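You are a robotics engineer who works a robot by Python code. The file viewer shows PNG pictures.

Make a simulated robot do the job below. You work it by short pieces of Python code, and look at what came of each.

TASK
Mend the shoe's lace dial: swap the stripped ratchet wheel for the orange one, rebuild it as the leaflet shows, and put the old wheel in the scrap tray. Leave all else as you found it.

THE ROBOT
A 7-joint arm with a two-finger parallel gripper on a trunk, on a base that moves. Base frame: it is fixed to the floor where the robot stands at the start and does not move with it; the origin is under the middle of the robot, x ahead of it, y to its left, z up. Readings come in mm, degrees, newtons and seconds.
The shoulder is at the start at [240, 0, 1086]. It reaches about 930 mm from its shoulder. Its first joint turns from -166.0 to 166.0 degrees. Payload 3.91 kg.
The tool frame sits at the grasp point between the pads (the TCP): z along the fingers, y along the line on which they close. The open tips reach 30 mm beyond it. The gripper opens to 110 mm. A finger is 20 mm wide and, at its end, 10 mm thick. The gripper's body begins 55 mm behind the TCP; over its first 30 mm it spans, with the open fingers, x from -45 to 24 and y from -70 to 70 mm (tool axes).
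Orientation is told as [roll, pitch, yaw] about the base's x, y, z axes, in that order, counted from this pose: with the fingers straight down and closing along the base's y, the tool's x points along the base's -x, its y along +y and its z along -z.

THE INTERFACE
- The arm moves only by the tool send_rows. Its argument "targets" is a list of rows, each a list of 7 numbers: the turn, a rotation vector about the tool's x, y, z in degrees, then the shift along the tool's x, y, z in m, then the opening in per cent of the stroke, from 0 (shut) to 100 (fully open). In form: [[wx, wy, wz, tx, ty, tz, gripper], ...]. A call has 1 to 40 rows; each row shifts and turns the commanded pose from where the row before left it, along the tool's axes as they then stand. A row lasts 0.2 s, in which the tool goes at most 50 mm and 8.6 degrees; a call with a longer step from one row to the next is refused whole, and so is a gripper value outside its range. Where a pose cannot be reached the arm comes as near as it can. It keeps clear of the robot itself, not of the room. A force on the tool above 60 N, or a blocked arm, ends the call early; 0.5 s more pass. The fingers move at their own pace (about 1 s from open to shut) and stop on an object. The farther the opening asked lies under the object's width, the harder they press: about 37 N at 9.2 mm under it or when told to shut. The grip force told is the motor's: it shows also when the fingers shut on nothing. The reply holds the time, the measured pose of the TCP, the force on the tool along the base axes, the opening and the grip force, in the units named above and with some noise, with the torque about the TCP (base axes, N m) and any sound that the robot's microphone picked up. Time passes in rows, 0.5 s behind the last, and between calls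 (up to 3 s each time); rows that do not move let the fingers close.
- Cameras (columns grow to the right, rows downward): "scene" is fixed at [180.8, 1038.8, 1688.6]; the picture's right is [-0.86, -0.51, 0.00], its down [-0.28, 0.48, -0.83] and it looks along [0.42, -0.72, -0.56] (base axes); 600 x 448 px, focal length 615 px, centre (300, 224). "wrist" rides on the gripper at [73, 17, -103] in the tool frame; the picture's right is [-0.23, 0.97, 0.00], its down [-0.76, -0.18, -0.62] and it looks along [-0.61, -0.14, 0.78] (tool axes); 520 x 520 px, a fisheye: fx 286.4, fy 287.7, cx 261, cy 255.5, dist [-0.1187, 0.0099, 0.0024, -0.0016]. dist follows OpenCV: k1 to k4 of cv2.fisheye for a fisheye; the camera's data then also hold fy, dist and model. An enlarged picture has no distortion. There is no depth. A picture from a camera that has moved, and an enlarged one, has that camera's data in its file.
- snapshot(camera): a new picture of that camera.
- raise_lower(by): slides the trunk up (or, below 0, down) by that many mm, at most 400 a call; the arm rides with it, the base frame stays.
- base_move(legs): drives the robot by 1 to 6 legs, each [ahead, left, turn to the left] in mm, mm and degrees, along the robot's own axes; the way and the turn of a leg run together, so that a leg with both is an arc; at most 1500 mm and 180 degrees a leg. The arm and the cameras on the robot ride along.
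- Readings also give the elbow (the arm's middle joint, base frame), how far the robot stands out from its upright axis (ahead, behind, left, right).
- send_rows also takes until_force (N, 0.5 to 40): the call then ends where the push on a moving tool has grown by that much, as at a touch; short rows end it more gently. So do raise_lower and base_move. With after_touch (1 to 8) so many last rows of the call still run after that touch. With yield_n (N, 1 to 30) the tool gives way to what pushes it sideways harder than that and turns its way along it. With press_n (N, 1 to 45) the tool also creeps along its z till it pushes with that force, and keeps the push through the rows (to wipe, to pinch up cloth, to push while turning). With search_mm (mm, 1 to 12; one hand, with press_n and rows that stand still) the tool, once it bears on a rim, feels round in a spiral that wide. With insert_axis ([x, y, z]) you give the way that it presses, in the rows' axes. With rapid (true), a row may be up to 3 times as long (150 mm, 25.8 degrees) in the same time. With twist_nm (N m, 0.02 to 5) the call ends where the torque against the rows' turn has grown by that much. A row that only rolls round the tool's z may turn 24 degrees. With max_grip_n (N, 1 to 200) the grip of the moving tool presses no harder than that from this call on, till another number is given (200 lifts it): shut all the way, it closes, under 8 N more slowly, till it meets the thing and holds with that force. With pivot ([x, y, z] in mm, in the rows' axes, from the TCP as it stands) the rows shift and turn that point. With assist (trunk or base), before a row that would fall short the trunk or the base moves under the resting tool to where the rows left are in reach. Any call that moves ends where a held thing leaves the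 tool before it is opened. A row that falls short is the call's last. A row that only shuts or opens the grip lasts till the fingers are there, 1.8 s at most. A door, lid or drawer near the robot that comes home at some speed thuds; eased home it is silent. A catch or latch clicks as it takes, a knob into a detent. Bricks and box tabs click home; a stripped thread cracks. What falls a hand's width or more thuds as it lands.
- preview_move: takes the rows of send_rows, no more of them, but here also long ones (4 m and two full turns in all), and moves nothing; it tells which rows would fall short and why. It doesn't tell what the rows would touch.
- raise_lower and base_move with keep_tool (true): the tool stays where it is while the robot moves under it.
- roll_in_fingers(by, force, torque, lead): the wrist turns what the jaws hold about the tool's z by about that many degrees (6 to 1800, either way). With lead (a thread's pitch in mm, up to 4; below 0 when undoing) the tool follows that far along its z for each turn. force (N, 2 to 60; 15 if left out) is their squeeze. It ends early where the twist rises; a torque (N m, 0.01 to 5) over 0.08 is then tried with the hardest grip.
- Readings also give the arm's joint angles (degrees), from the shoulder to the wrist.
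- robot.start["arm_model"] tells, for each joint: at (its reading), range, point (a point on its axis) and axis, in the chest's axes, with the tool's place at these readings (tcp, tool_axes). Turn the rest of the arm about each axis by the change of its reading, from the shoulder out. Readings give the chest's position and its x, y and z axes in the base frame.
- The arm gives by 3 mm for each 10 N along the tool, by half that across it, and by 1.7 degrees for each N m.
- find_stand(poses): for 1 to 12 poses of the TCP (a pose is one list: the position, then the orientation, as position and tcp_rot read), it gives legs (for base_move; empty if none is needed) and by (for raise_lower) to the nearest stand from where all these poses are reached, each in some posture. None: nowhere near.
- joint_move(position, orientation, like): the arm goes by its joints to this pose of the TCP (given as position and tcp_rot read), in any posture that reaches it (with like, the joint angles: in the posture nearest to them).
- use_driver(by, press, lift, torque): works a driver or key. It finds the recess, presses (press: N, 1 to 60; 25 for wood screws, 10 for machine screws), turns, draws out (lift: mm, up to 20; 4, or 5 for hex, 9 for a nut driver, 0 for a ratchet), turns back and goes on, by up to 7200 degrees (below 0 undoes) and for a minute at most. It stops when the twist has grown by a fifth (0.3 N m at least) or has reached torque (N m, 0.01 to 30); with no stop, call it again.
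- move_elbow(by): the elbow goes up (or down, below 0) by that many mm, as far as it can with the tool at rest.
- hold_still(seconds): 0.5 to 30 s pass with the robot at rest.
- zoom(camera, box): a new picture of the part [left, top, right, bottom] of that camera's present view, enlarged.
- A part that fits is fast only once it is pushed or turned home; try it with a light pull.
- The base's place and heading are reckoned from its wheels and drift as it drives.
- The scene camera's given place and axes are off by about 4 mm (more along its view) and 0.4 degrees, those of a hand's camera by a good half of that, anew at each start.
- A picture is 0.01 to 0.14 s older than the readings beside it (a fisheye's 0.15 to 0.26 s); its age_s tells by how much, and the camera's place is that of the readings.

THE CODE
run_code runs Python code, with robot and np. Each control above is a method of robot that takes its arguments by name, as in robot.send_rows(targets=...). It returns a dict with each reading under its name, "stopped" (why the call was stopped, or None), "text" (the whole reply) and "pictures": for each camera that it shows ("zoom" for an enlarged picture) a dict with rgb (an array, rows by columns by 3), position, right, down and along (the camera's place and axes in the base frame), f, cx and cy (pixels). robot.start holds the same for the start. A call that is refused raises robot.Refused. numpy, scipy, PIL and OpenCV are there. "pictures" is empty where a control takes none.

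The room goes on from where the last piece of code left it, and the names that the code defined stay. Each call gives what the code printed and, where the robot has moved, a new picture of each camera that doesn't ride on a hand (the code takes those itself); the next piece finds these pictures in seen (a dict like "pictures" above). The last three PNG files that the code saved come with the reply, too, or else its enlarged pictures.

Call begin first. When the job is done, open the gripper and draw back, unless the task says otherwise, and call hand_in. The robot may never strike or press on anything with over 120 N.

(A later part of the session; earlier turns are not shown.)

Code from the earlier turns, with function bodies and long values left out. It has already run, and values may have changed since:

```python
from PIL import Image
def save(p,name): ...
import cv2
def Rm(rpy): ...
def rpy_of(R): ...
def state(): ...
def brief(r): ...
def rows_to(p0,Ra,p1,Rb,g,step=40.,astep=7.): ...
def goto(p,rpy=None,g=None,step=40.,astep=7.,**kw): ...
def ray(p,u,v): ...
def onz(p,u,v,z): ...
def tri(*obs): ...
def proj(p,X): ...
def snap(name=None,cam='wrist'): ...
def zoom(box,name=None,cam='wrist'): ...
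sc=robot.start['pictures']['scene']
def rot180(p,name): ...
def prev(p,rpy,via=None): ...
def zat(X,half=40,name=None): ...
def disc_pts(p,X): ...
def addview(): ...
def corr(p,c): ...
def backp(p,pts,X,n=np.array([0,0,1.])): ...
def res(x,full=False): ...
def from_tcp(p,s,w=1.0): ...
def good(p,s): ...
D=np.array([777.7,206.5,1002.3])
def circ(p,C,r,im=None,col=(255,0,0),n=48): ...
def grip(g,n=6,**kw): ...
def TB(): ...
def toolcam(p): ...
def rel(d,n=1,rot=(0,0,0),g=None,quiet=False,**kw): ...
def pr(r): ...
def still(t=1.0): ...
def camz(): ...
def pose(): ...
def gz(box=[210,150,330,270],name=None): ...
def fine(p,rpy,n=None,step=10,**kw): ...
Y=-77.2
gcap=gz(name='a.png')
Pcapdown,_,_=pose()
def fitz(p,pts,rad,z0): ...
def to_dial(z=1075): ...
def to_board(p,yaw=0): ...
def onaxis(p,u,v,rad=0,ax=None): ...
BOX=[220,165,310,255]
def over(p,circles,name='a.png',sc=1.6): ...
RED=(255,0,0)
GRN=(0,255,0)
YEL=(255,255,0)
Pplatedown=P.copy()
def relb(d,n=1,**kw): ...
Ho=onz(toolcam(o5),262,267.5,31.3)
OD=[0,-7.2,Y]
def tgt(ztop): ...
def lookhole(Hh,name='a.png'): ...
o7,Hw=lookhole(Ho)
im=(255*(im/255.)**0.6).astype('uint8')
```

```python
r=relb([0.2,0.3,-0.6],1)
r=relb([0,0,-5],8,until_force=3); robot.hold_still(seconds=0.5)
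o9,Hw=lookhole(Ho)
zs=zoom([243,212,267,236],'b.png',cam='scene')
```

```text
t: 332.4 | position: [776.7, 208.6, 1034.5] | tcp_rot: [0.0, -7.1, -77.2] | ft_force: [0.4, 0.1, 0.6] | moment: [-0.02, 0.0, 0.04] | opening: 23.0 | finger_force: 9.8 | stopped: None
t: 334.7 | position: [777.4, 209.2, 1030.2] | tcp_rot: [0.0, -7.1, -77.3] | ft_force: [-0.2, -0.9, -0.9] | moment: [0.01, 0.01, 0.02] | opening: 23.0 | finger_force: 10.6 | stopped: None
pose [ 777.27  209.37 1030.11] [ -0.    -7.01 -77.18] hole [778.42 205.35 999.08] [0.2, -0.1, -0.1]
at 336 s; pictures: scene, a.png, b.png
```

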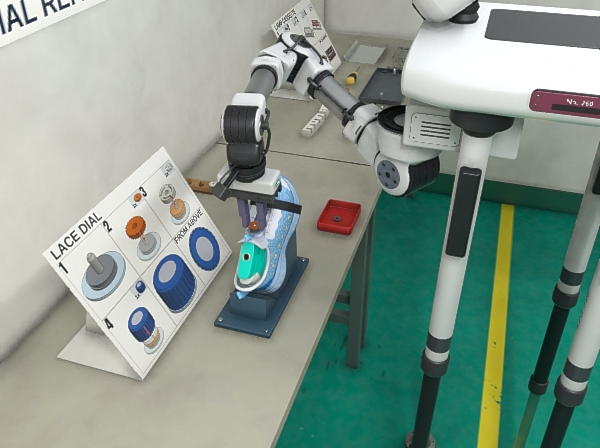

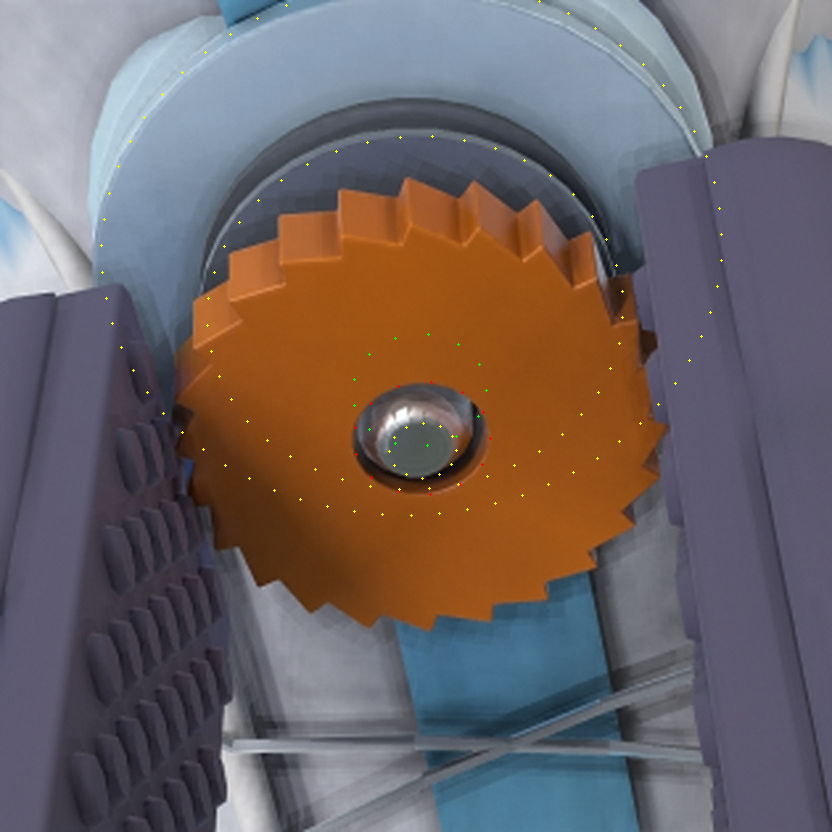

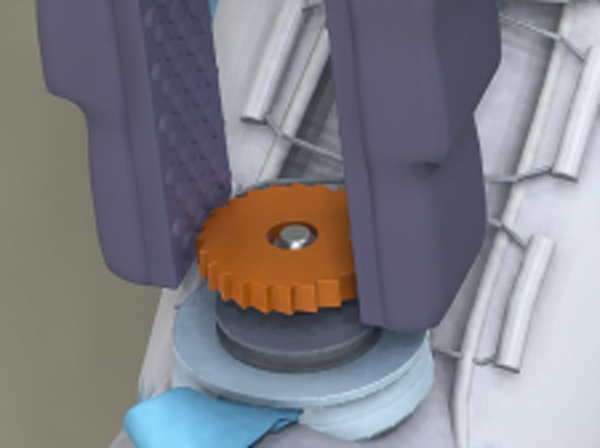

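```python
r=relb([-0.3,0,-10],16,until_force=3); pr(r); s=still(1); print(brief(s))
o10,Hw=lookhole(Ho)
zs=zoom([243,214,267,238],'b.png',cam='scene')
```

```text
t: 339.7 | position: [775.8, 209.7, 1022.7] | tcp_rot: [-0.1, -7.1, -77.2] | ft_force: [-1.5, -1.0, 1.4] | moment: [-0.03, 0.05, 0.0] | opening: 23.0 | finger_force: 9.8 | stopped: stopped in row 12: the force on the tool changed by as much as was asked; the commanded pose now lies on the row's line, as far along as the tool got
t: 339.7
position: [775.8, 209.7, 1022.7]
tcp_rot: [-0.1, -7.1, -77.2]
ft_force: [-1.5, -1.0, 1.4]
moment: [-0.03, 0.05, 0.0]
opening: 23.0
finger_force: 9.8
stopped in row 12: the force on the tool changed by as much as was asked; the commanded pose now lies on the row's line, as far along as the tool got
t: 340.7 | position: [775.8, 209.7, 1022.7] | tcp_rot: [-0.1, -7.1, -77.2] | ft_force: [-1.2, -0.8, 0.4] | moment: [-0.03, -0.01, -0.03] | opening: 23.0 | finger_force: 10.1 | stopped: None
pose [ 776.1   209.47 1023.1 ] [ -0.1   -7.12 -77.19] hole [777.21 205.38 992.09] [-1.6, -2.2, 0.9]
at 342 s; pictures: scene, a.png, b.png
```

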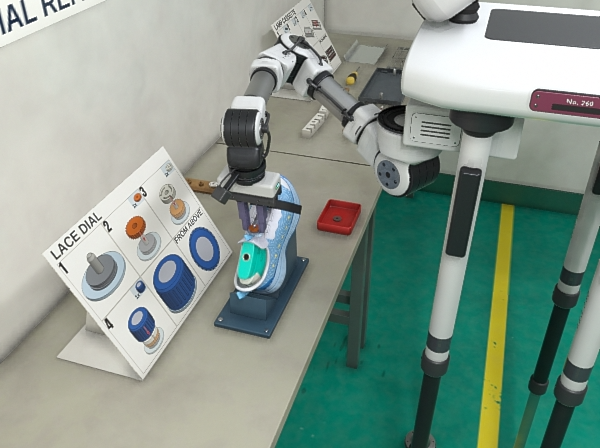

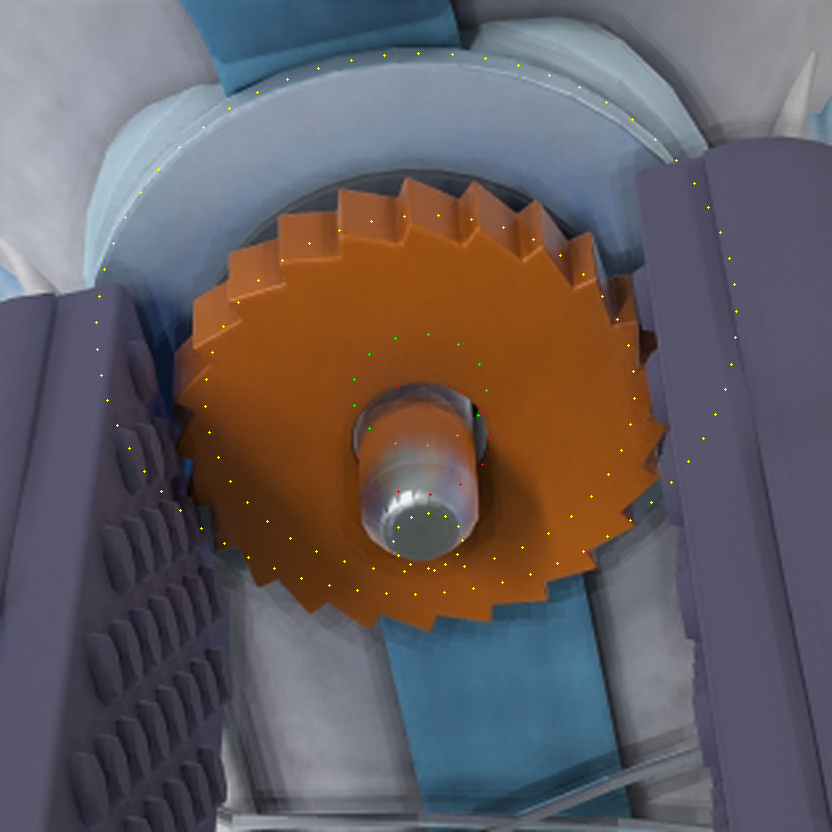

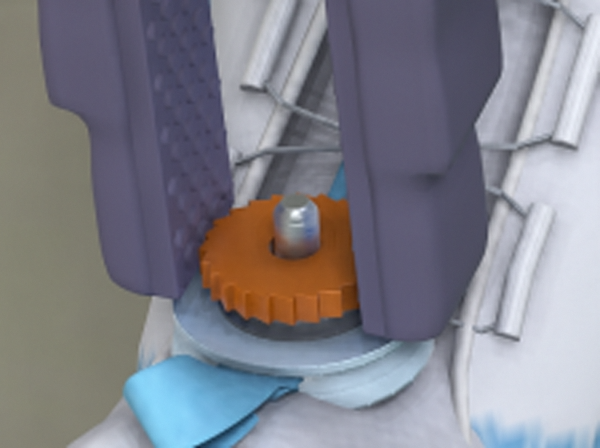

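```python
for i in range(3):
    r=relb([0,0,-0.5],1,quiet=True); s=still(1); print(s['position'],s['ft_force'],[l for l in r['text'].split('\n') if 'heard' in l])
    if s['ft_force'][2]>3: break
r=relb([0,0,0.6],1)
r=grip(30,6,max_grip_n=200); pr(r)
r=relb([0,0,25],6)
zs=zoom([240,212,270,242],'b.png',cam='scene')
r=fine([D[0],D[1],1050],[0,0,Y]); robot.hold_still(seconds=0.5)
o11=gz([220,150,310,240],'a.png')
```

```text
[775.8, 210.0, 1022.6] [-1.4, -4.4, 2.8] []
[775.7, 209.9, 1022.6] [-0.2, -1.4, 2.4] []
[775.7, 209.9, 1022.6] [1.1, -0.4, 2.6] []
t: 348.0 | position: [775.7, 209.9, 1022.6] | tcp_rot: [-0.1, -7.2, -77.2] | ft_force: [-0.6, -0.4, 2.7] | moment: [0.0, 0.03, -0.01] | opening: 22.8 | finger_force: 9.2 | stopped: None
t: 349.8 | position: [777.2, 211.0, 1022.5] | tcp_rot: [-0.1, -7.2, -77.2] | ft_force: [0.0, 0.2, -0.5] | moment: [-0.03, 0.0, 0.01] | opening: 33.2 | finger_force: 0.1 | stopped: None
t: 349.8
position: [777.2, 211.0, 1022.5]
tcp_rot: [-0.1, -7.2, -77.2]
ft_force: [0.0, 0.2, -0.5]
mean force: [0.04, -0.33, 0.82]
moment: [-0.03, 0.0, 0.01]
opening: 33.2
finger_force: 0.1
t: 351.8 | position: [777.5, 210.4, 1046.0] | tcp_rot: [0.0, -7.1, -77.3] | ft_force: [0.4, -0.6, 0.6] | moment: [0.0, 0.01, 0.0] | opening: 33.2 | finger_force: 0.2 | stopped: None
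t: 353.0 | position: [778.0, 204.7, 1052.0] | tcp_rot: [0.3, 0.0, -77.3] | ft_force: [-0.4, 0.4, -0.1] | moment: [0.0, 0.02, -0.03] | opening: 33.2 | finger_force: 0.1 | stopped: None
at 354 s; pictures: scene, b.png, a.png
```

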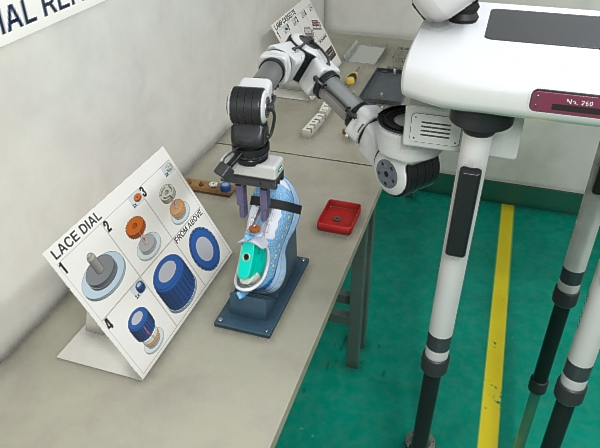

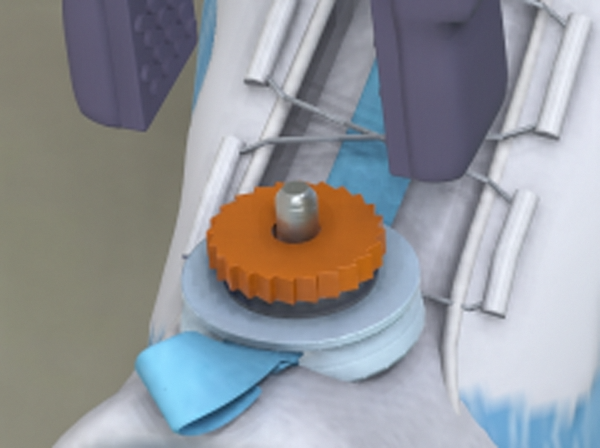

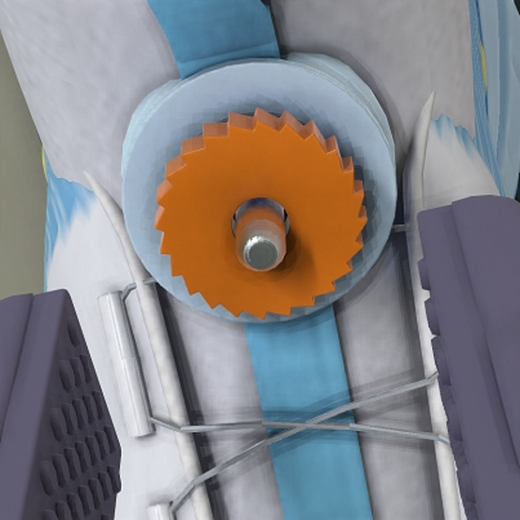

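```python
r=to_board([1152.3,-127.6,900])
r=fine([1152.3,-127.6,862],[0,0,0],step=6)
r=fine([1152.3,-127.6,845.5],[0,0,0],step=2,until_force=3); robot.hold_still(seconds=0.5)
k6=gz(BOX); P,R,s=pose(); print(P,Pplatedown)
over(toolcam(k6),[([0.7,0.2,31.1],3.3,RED),([0.7,0.2,31.1],12,RED)])
zs=zoom([195,165,235,205],'b.png',cam='scene')
```

```text
t: 356.0 | position: [779.5, 203.6, 1134.1] | tcp_rot: [0.3, -0.2, -77.2] | ft_force: [-0.3, -0.5, -0.1] | moment: [-0.02, 0.02, -0.02] | opening: 33.2 | finger_force: 0.0 | stopped: None
t: 358.9 | position: [969.7, -67.8, 1135.1] | tcp_rot: [0.0, 0.5, -29.8] | ft_force: [-0.3, -0.5, 0.0] | moment: [0.0, 0.01, -0.01] | opening: 33.2 | finger_force: 0.1 | stopped: None
t: 361.5 | position: [1151.5, -127.8, 895.6] | tcp_rot: [0.1, 0.3, -0.2] | ft_force: [-1.0, 0.4, 0.3] | moment: [0.01, 0.0, -0.04] | opening: 33.2 | finger_force: 0.1 | stopped: None
t: 363.5 | position: [1152.6, -128.6, 863.9] | tcp_rot: [0.2, 0.2, 0.0] | ft_force: [0.7, 0.2, 0.1] | moment: [0.01, 0.0, 0.0] | opening: 33.2 | finger_force: 0.0 | stopped: None
t: 366.4 | position: [1150.1, -128.4, 845.7] | tcp_rot: [-0.4, -0.2, 0.1] | ft_force: [-0.5, 0.7, 0.5] | moment: [-0.04, 0.01, 0.03] | opening: 33.2 | finger_force: 0.1 | stopped: None
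[1150.8667948  -128.81163876  845.52197723] [1152.49643022 -127.82810676  844.7738691 ]
at 368 s; pictures: scene, a.png, b.png
```

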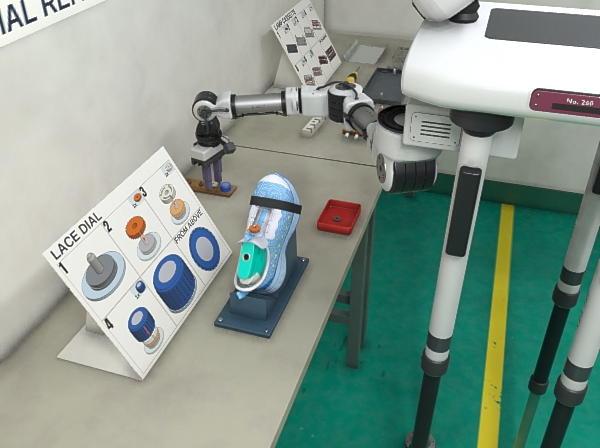

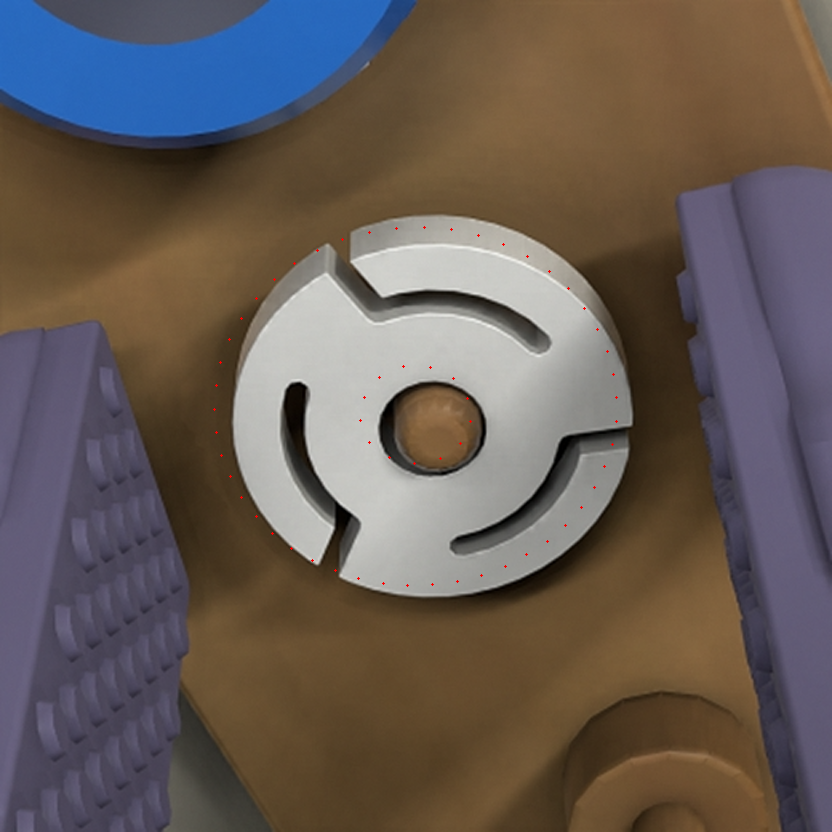

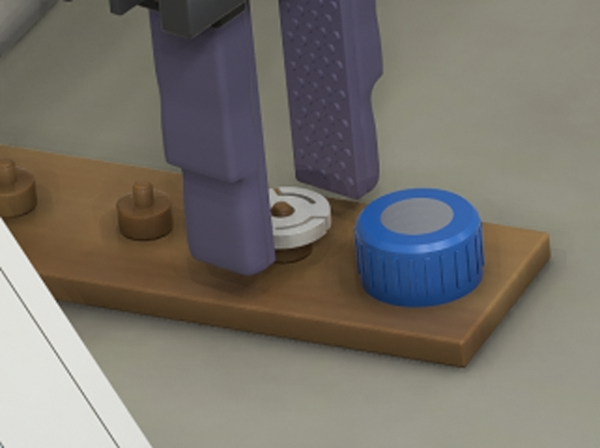

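```python
r=rel([-1.0,0.9,0],2); robot.hold_still(seconds=0.5)
r=grip(0,12,max_grip_n=10); s=still(1); print(brief(s))
k7=gz(BOX); P,R,s=pose(); print(P,rpy_of(R))
over(toolcam(k7),[([0.7,0.2,31.1],3.3,RED),([0.7,0.2,31.1],12,RED)])
r=rel([0,0,-7],7,until_force=5)
if not r['stopped']: r=rel([0,0,-30],6)
k8=gz([235,178,295,238],'c.png')
zs=zoom([195,145,235,195],'b.png',cam='scene')
```

```text
t: 368.4 | position: [1150.3, -125.9, 845.8] | tcp_rot: [-0.4, -0.2, 0.1] | ft_force: [1.3, -0.9, -0.2] | moment: [-0.03, -0.04, 0.0] | opening: 33.2 | finger_force: 0.1 | stopped: None
t: 372.3 | position: [1150.4, -126.0, 845.8] | tcp_rot: [-0.4, -0.2, 0.1] | ft_force: [-0.2, 0.3, -0.4] | moment: [0.0, -0.03, -0.01] | opening: 22.5 | finger_force: 6.5 | stopped: None
t: 373.3 | position: [1150.4, -126.0, 845.8] | tcp_rot: [-0.4, -0.2, 0.1] | ft_force: [-0.4, 0.4, -0.1] | moment: [0.01, -0.02, -0.01] | opening: 22.5 | finger_force: 6.4 | stopped: None
[1150.99473664 -126.5655755   846.25660366] [-0.39174447 -0.15065494  0.13270603]
t: 376.2 | position: [1151.2, -126.0, 853.7] | tcp_rot: [-0.4, -0.2, 0.1] | ft_force: [-0.1, -0.3, -0.5] | moment: [-0.01, 0.01, 0.01] | opening: 22.5 | finger_force: 6.5 | stopped: None
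t: 377.7 | position: [1151.8, -127.3, 883.7] | tcp_rot: [-0.4, -0.2, 0.1] | ft_force: [-0.4, -0.1, -0.4] | moment: [0.0, 0.01, 0.01] | opening: 22.5 | finger_force: 6.7 | stopped: None
at 378 s; pictures: scene, a.png, c.png, b.png
```

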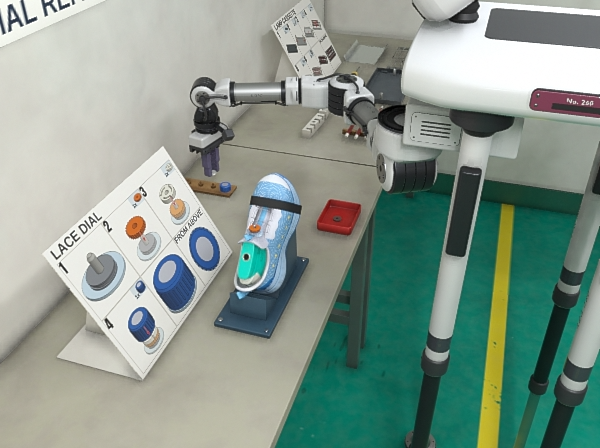

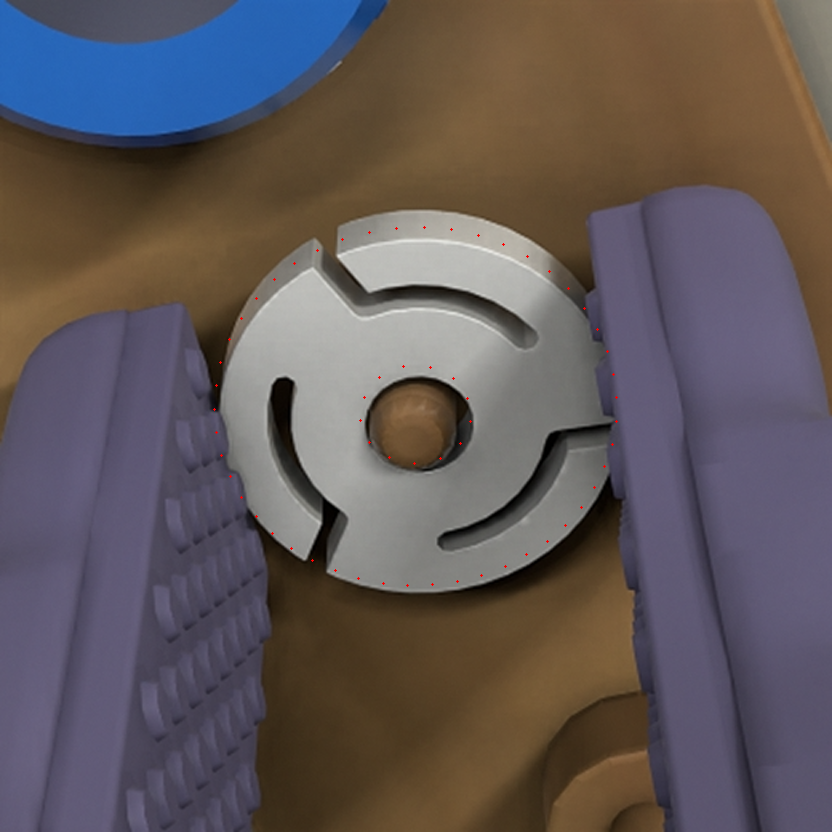

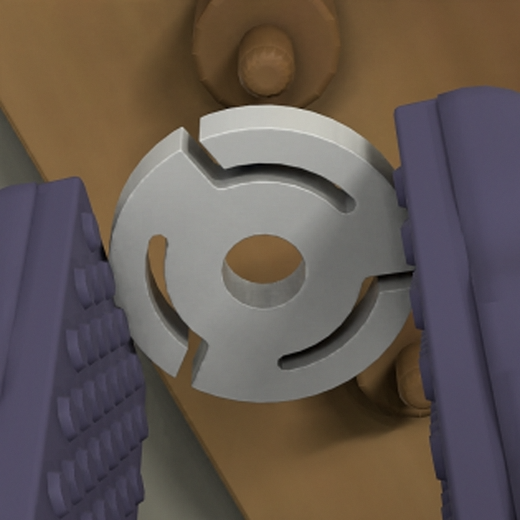

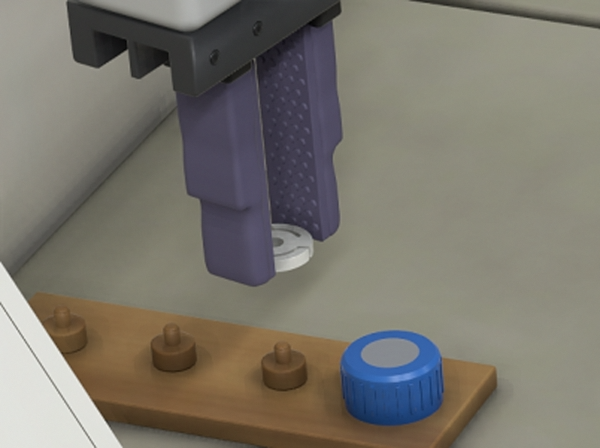

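```python
Hp=onz(toolcam(k8),263.5,271,31.8); print(Hp)
OD=[-0.3,-0.15,Y]; Rd=Rm(OD); Ho=Hp; A=np.array([777.8,206.3])
r=to_dial(1065)
r=fine(tgt(1015),OD,step=4)
r=fine(tgt(1005.5),OD,step=1.5,until_force=3); robot.hold_still(seconds=0.5)
k9,Hw=lookhole(Hp)
zs=zoom([243,212,267,236],'b.png',cam='scene')
```

```text
[-0.34740241  0.23480256 31.8       ]
t: 380.1 | position: [1152.8, -127.1, 932.2] | tcp_rot: [-0.4, -0.2, 0.2] | ft_force: [-0.6, -0.4, 0.2] | moment: [-0.01, 0.04, 0.0] | opening: 22.5 | finger_force: 6.3 | stopped: None
t: 382.4 | position: [999.6, -80.0, 1125.9] | tcp_rot: [0.1, 0.0, -30.1] | ft_force: [0.2, -1.1, -0.5] | moment: [-0.01, 0.01, 0.01] | opening: 22.5 | finger_force: 6.6 | stopped: None
t: 385.3 | position: [775.0, 204.4, 1137.7] | tcp_rot: [0.1, 0.0, -77.0] | ft_force: [0.0, 0.2, -0.6] | moment: [0.06, 0.01, -0.03] | opening: 22.5 | finger_force: 6.8 | stopped: None
t: 386.6 | position: [777.2, 206.3, 1061.3] | tcp_rot: [-0.1, 0.0, -77.4] | ft_force: [-1.1, -0.5, -0.3] | moment: [0.05, -0.02, 0.01] | opening: 22.5 | finger_force: 7.0 | stopped: None
t: 388.1 | position: [778.2, 206.7, 1048.1] | tcp_rot: [-0.5, -0.5, -77.4] | ft_force: [0.1, 0.2, 0.7] | moment: [0.01, -0.03, 0.0] | opening: 22.5 | finger_force: 6.7 | stopped: None
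t: 390.7 | position: [778.2, 208.4, 1036.1] | tcp_rot: [-0.4, -0.1, -76.9] | ft_force: [-0.1, -0.2, -0.4] | moment: [-0.01, 0.0, 0.01] | opening: 22.5 | finger_force: 7.1 | stopped: None
pose [ 778.42  208.22 1036.33] [ -0.41  -0.11 -76.89] hole [ 778.52  207.82 1004.53] [0.0, 0.0, 0.1]
at 392 s; pictures: scene, a.png, b.png
```

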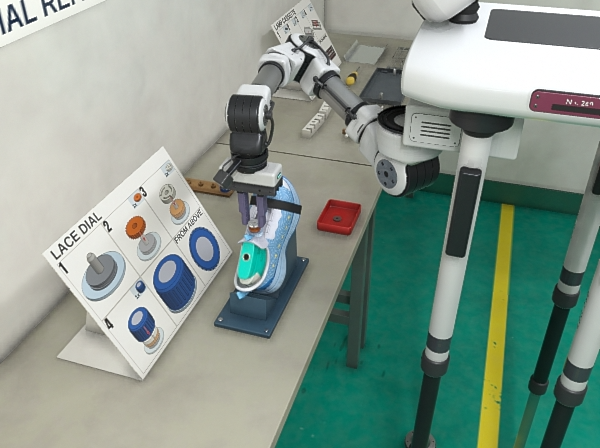

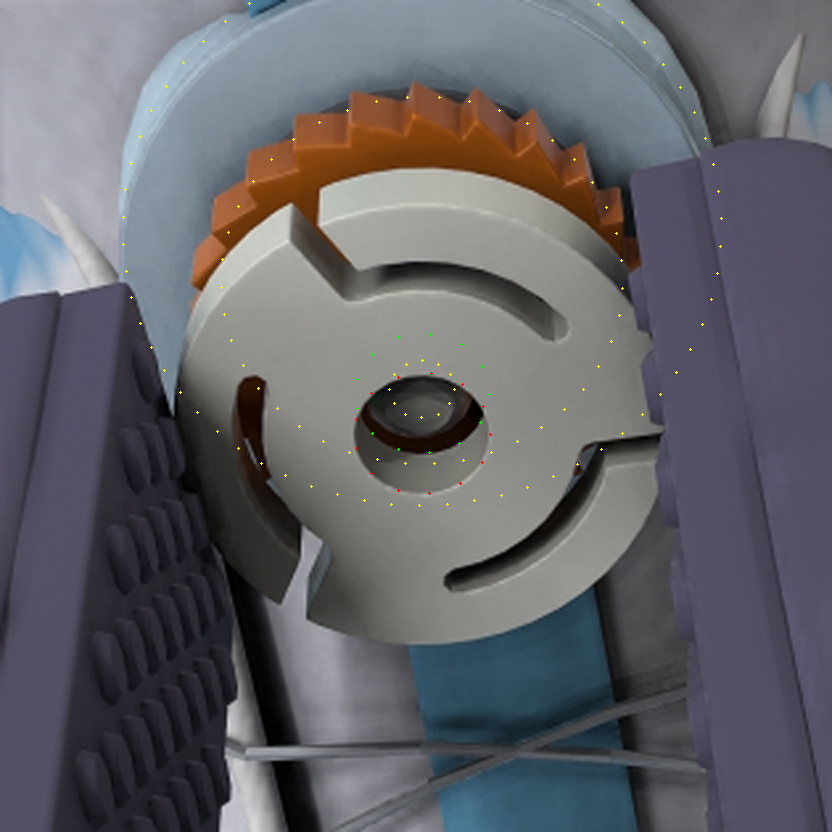

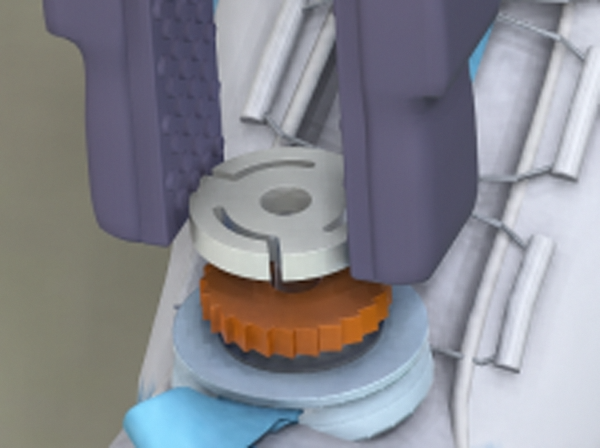

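```python
r=relb([-0.2,-1.3,0],2); robot.hold_still(seconds=0.5)
k9,Hw=lookhole(Hp)
zs=zoom([243,212,267,236],'b.png',cam='scene')
```

```text
t: 393.2 | position: [778.2, 206.2, 1036.8] | tcp_rot: [-0.4, -0.1, -76.9] | ft_force: [0.2, -0.7, 0.1] | moment: [0.01, 0.0, 0.0] | opening: 22.5 | finger_force: 6.4 | stopped: None
pose [ 778.42  206.34 1036.8 ] [ -0.45  -0.13 -76.9 ] hole [ 778.5   205.93 1005.  ] [0.0, -0.3, -0.2]
at 395 s; pictures: scene, a.png, b.png
```

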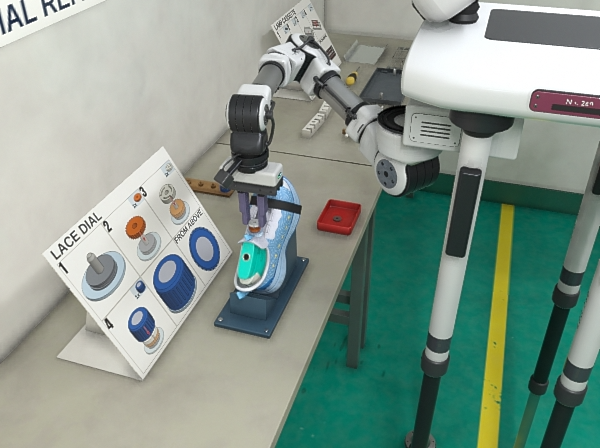

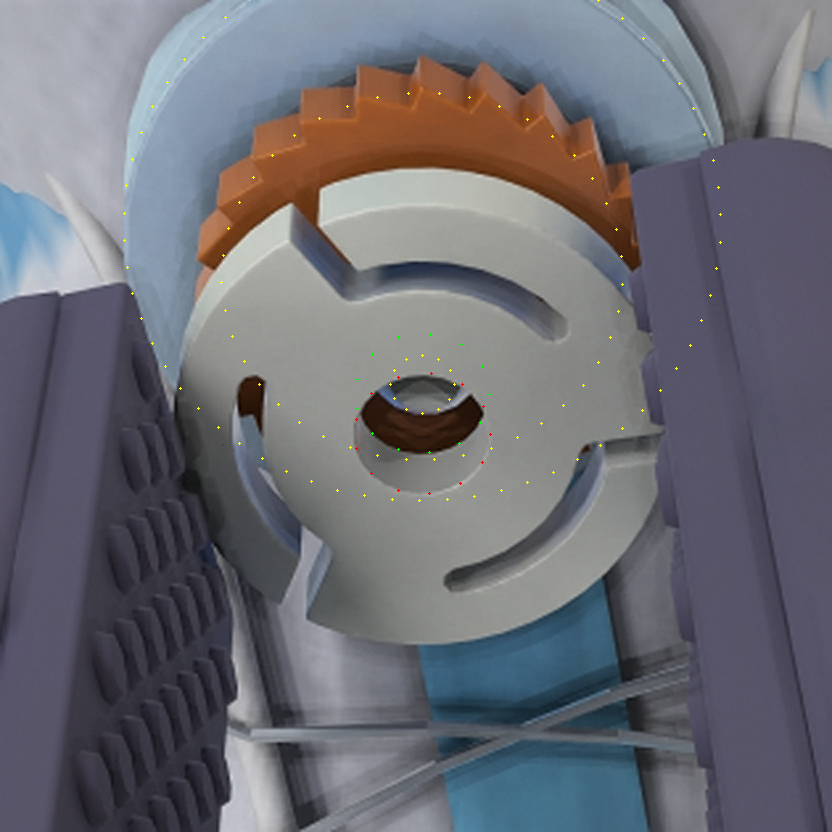

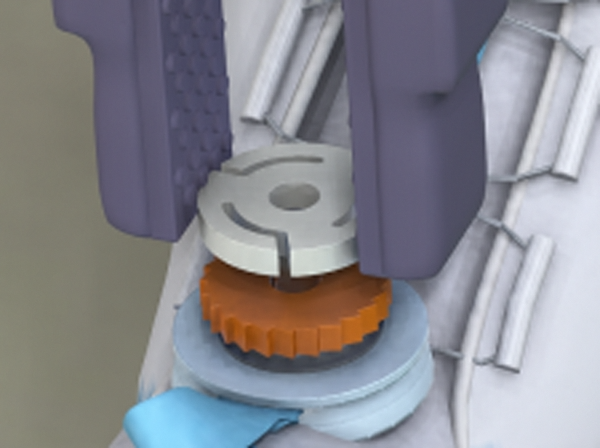

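```python
r=relb([0,0.1,-11],18,until_force=3); pr(r); s=still(1); print(brief(s))
k10,Hw=lookhole(Hp)
zs=zoom([240,212,270,242],'b.png',cam='scene')
```

```text
t: 399.3 | position: [777.1, 205.6, 1028.4] | tcp_rot: [-0.4, -0.1, -76.9] | ft_force: [-0.1, 0.1, 0.6] | moment: [-0.02, -0.01, -0.03] | opening: 22.5 | finger_force: 6.5 | stopped: stopped in row 18: the force on the tool changed by as much as was asked; the commanded pose now lies on the row's line, as far along as the tool got
t: 399.3
position: [777.1, 205.6, 1028.4]
tcp_rot: [-0.4, -0.1, -76.9]
ft_force: [-0.1, 0.1, 0.6]
moment: [-0.02, -0.01, -0.03]
opening: 22.5
finger_force: 6.5
stopped in row 18: the force on the tool changed by as much as was asked; the commanded pose now lies on the row's line, as far along as the tool got
t: 400.3 | position: [776.9, 205.3, 1028.4] | tcp_rot: [-0.3, 0.0, -76.9] | ft_force: [1.4, 0.9, 0.3] | moment: [-0.02, -0.07, -0.01] | opening: 22.5 | finger_force: 6.1 | stopped: None
pose [ 776.88  205.67 1028.41] [-3.500e-01 -1.000e-02 -7.692e+01] hole [777.   205.33 996.61] [1.7, 1.4, 0.3]
at 401 s; pictures: scene, a.png, b.png
```

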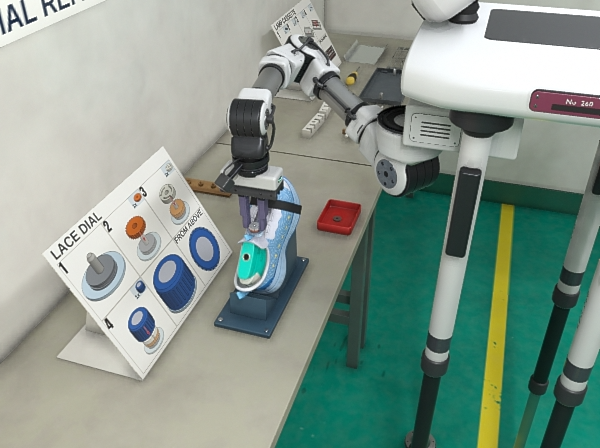

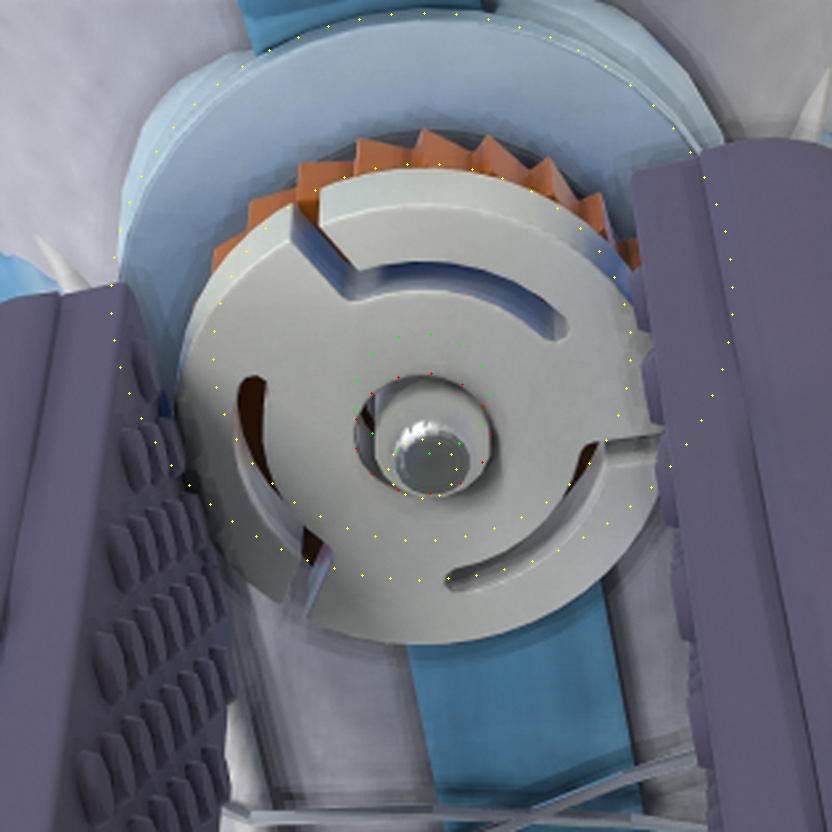

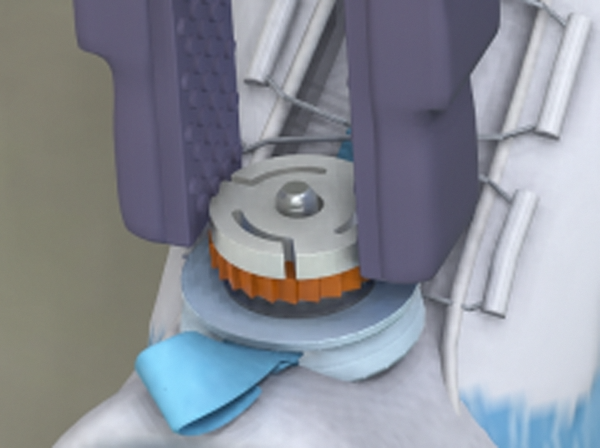

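```python
r=relb([0.5,0.2,0],1)
r=grip(30,6,max_grip_n=200); pr(r)
r=relb([0,0,20],5)
zs=zoom([240,212,270,242],'b.png',cam='scene')
k11=gz([220,155,310,245],'c.png')
r=grip(38,3)
r=to_board([1114.6,-133.9,900])
r=fine([1114.6,-133.9,865],[0,0,0],step=6)
r=fine([1115.0,-133.9,842.6],[0,0,0],step=2,until_force=3); robot.hold_still(seconds=0.5)
c1=gz(name='a.png'); P,R,s=pose(); print(P,Pcapdown)
pts,e=disc_pts(c1,onz(c1,237,301,822)); print(e, fitz(toolcam(c1),pts,9.045,22))
pts,e=disc_pts(gcap,onz(gcap,237,301,1002)); print(e, fitz(toolcam(gcap),pts,9.045,22))
```

```text
t: 402.4 | position: [777.8, 206.3, 1028.0] | tcp_rot: [-0.4, -0.1, -76.9] | ft_force: [-0.7, -0.8, 0.5] | moment: [0.03, 0.03, 0.04] | opening: 22.5 | finger_force: 6.5 | stopped: None
t: 404.2 | position: [777.6, 206.2, 1028.0] | tcp_rot: [-0.1, 0.1, -76.9] | ft_force: [0.0, -0.1, -0.4] | moment: [0.03, 0.02, -0.01] | opening: 32.6 | finger_force: 0.0 | stopped: None
t: 404.2
position: [777.6, 206.2, 1028.0]
tcp_rot: [-0.1, 0.1, -76.9]
ft_force: [0.0, -0.1, -0.4]
mean force: [0.11, -0.14, -0.05]
moment: [0.03, 0.02, -0.01]
opening: 32.6
finger_force: 0.0
t: 406.2 | position: [778.4, 207.2, 1046.7] | tcp_rot: [-0.1, 0.1, -76.9] | ft_force: [0.5, -0.6, 0.7] | moment: [-0.01, -0.01, 0.01] | opening: 32.6 | finger_force: 0.0 | stopped: None
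t: 407.6 | position: [778.3, 207.1, 1046.6] | tcp_rot: [-0.1, 0.1, -76.9] | ft_force: [0.6, -0.2, 0.4] | moment: [-0.01, 0.02, 0.03] | opening: 41.8 | finger_force: 0.0 | stopped: None
t: 409.7 | position: [776.4, 206.2, 1137.8] | tcp_rot: [-0.1, 0.1, -76.9] | ft_force: [-0.8, 0.5, 0.5] | moment: [-0.03, 0.0, -0.02] | opening: 41.8 | finger_force: 0.1 | stopped: None
t: 412.4 | position: [969.7, -70.7, 1133.3] | tcp_rot: [-0.2, 0.2, -30.1] | ft_force: [-0.8, 0.5, 0.1] | moment: [-0.03, 0.01, 0.01] | opening: 41.8 | finger_force: 0.0 | stopped: None
t: 414.9 | position: [1112.9, -132.0, 899.1] | tcp_rot: [0.3, 0.2, 0.1] | ft_force: [0.2, 0.0, 0.5] | moment: [0.01, 0.0, 0.02] | opening: 41.8 | finger_force: 0.1 | stopped: None
t: 416.8 | position: [1116.4, -135.8, 864.0] | tcp_rot: [-0.2, -0.2, -0.1] | ft_force: [-0.6, -0.6, -0.1] | moment: [-0.03, 0.02, 0.0] | opening: 41.8 | finger_force: 0.0 | stopped: None
t: 420.0 | position: [1114.4, -133.5, 843.1] | tcp_rot: [0.2, 0.1, -0.1] | ft_force: [-0.7, 0.0, -0.4] | moment: [0.0, 0.01, -0.01] | opening: 41.8 | finger_force: 0.1 | stopped: None
[1114.57323403 -133.53271756  843.2523584 ] [1115.17363025 -133.83046541  842.57247578]
((239.70236206054688, 304.3186950683594), (124.11793518066406, 143.1071319580078), 87.34732818603516) [-0.57738404  0.34273463 23.54833704]
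((237.3914031982422, 302.0711975097656), (124.88543701171875, 144.7471923828125), 87.73357391357422) [ 0.26669931  0.22734414 22.74352711]
at 422 s; pictures: scene, b.png, c.png, a.png
```

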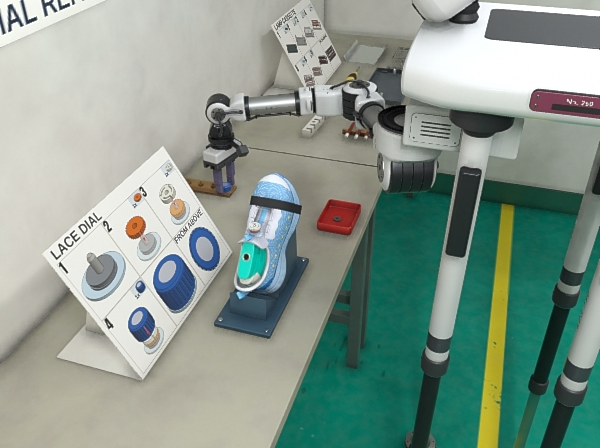

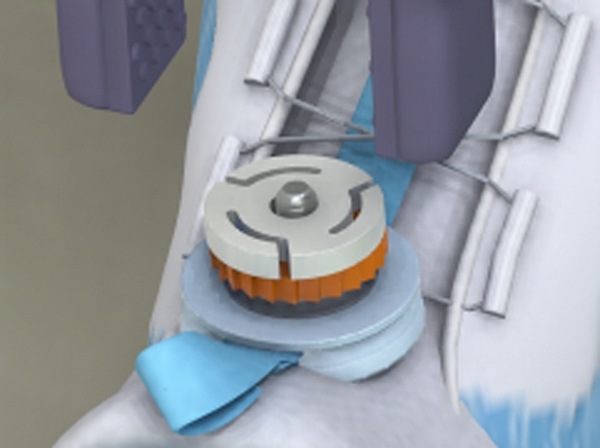

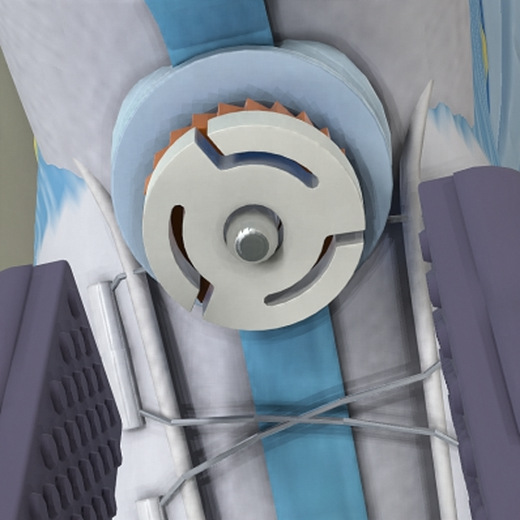

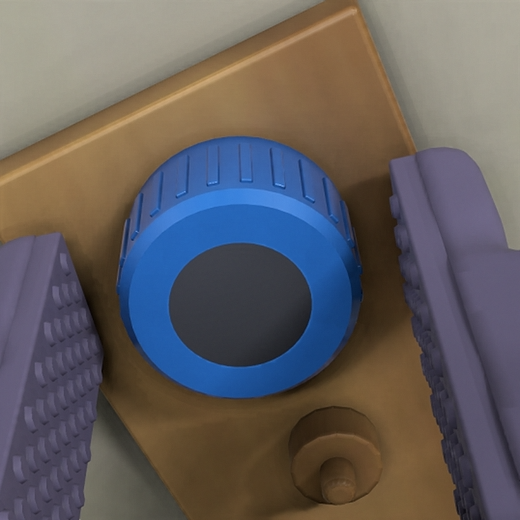

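```python
r=grip(0,10,max_grip_n=30); s=still(1); print(brief(s))
P,Rc,s=pose(); rc=rpy_of(Rc); print(P,rc)
r=rel([0,0,-8],4,until_force=6)
r=rel([0,0,-35],5)
c2=gz(); pts,e=disc_pts(c2,onz(c2,237,301,862)); Hc=fitz(toolcam(c2),pts,9.045,22); print(e,Hc)
r=to_dial(1080)
OD=[rc[0],rc[1],Y]; Rd=Rm(OD); Ho=Hc; A=np.array([777.7,206.3])
r=fine(tgt(1035),OD,step=4)
r=fine(tgt(1021.5),OD,step=1.5,until_force=3); robot.hold_still(seconds=0.5)
def lookcap(name='a.png'):
    o=gz([215,150,315,250]); P,R,s=pose(); Hw=P+R@Hc; print('pose',P.round(2),rpy_of(R).round(2),'cap top',Hw.round(2),s['ft_force'])
    oc=dict(o); q=toolcam(o); oc['position']=P+R@q['position']
    for k in ('right','down','along'): oc[k]=R@q[k]
    over(oc,[(Hw,9.045,RED),(Hw-[0,0,18.3],15.1,GRN),([Hw[0],Hw[1],996.8],12,RED),([Hw[0],Hw[1],984],16,YEL)],name)
    return oc,Hw
c3,Hw=lookcap()
zs=zoom([240,206,270,236],'b.png',cam='scene')
```

```text
t: 424.2 | position: [1114.4, -133.6, 843.1] | tcp_rot: [0.1, 0.1, -0.1] | ft_force: [-0.6, -0.1, -0.6] | moment: [-0.01, 0.03, 0.02] | opening: 30.2 | finger_force: 29.0 | stopped: None
t: 425.2 | position: [1114.4, -133.6, 843.1] | tcp_rot: [0.1, 0.1, -0.1] | ft_force: [-0.6, 0.3, 0.5] | moment: [0.0, -0.01, 0.0] | opening: 30.2 | finger_force: 28.9 | stopped: None
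[1114.57010976 -133.53324787  843.25020139] [ 0.14468388  0.12078726 -0.08980547]
t: 426.9 | position: [1115.0, -134.1, 852.8] | tcp_rot: [0.1, 0.1, -0.1] | ft_force: [-0.1, 0.0, 0.3] | moment: [0.03, 0.01, 0.01] | opening: 30.2 | finger_force: 28.9 | stopped: None
t: 428.3 | position: [1114.1, -133.1, 887.2] | tcp_rot: [0.2, 0.1, -0.1] | ft_force: [0.2, 0.6, 0.1] | moment: [0.0, -0.01, 0.03] | opening: 30.2 | finger_force: 29.3 | stopped: None
((238.64920043945312, 305.0389709472656), (124.17192840576172, 143.1022186279297), 87.46006774902344) [-0.58506199  0.20417233 23.43291435]
t: 430.7 | position: [1114.4, -132.6, 930.0] | tcp_rot: [0.1, 0.1, -0.1] | ft_force: [-0.4, 0.1, -1.3] | moment: [-0.01, -0.03, 0.0] | opening: 30.2 | finger_force: 28.4 | stopped: None
t: 432.8 | position: [1000.7, -82.9, 1130.9] | tcp_rot: [-0.2, 0.3, -29.6] | ft_force: [0.6, 0.2, 0.6] | moment: [0.02, 0.04, 0.0] | opening: 30.2 | finger_force: 28.7 | stopped: None
t: 435.7 | position: [780.8, 210.0, 1131.8] | tcp_rot: [0.2, 0.1, -77.4] | ft_force: [-0.2, -0.6, -0.3] | moment: [0.05, -0.01, 0.04] | opening: 30.2 | finger_force: 28.9 | stopped: None
t: 437.1 | position: [775.3, 204.9, 1081.5] | tcp_rot: [0.2, 0.1, -77.3] | ft_force: [0.1, 0.6, -0.1] | moment: [-0.01, -0.01, 0.01] | opening: 30.2 | finger_force: 28.4 | stopped: None
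t: 439.1 | position: [777.3, 207.0, 1058.4] | tcp_rot: [0.2, 0.1, -77.3] | ft_force: [-0.6, -0.5, -0.6] | moment: [-0.02, 0.0, 0.0] | opening: 30.2 | finger_force: 28.6 | stopped: None
t: 442.0 | position: [778.2, 207.0, 1043.8] | tcp_rot: [0.2, 0.1, -77.3] | ft_force: [1.0, -0.1, -0.2] | moment: [-0.02, -0.01, 0.01] | opening: 30.2 | finger_force: 29.1 | stopped: None
pose [ 778.06  207.09 1044.33] [ 2.100e-01  6.000e-02 -7.728e+01] cap top [ 778.46  206.61 1020.9 ] [-0.8, 0.2, -0.3]
at 444 s; pictures: scene, a.png, b.png
```

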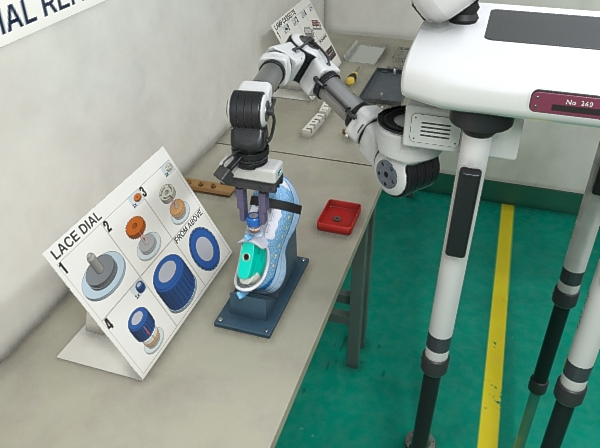

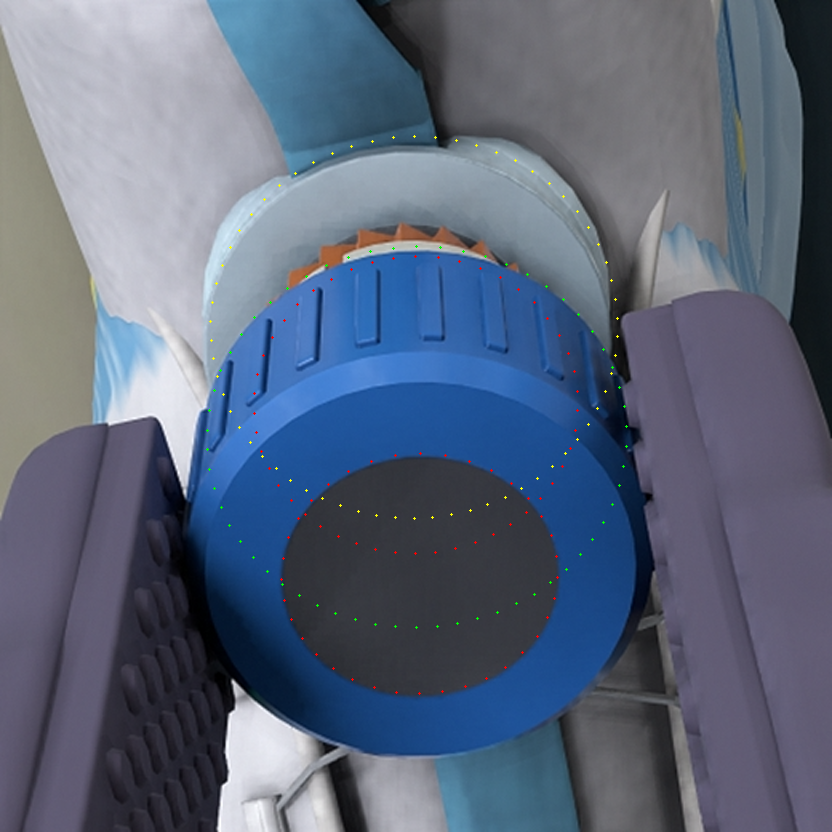

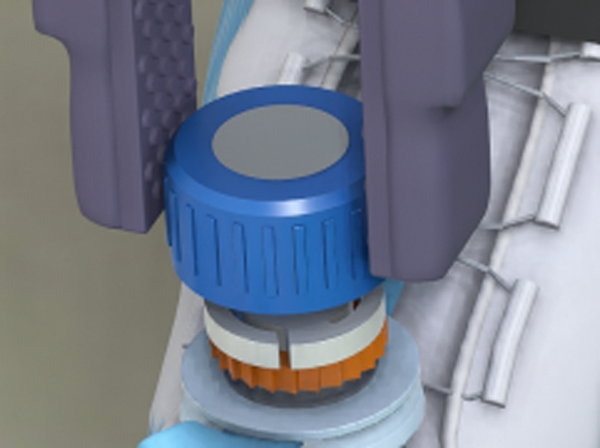

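```python
r=relb([-0.6,-0.9,-4],4,until_force=3); robot.hold_still(seconds=0.5)
c3,Hw=lookcap()
zs=zoom([240,206,270,236],'b.png',cam='scene')
```

```text
t: 445.2 | position: [776.9, 206.2, 1040.5] | tcp_rot: [0.2, 0.1, -77.3] | ft_force: [0.0, 0.1, 0.0] | moment: [0.0, -0.05, 0.02] | opening: 30.2 | finger_force: 28.2 | stopped: None
pose [ 776.96  206.51 1040.46] [  0.21   0.08 -77.34] cap top [ 777.37  206.03 1017.03] [0.8, 0.2, 0.2]
at 447 s; pictures: scene, a.png, b.png
```

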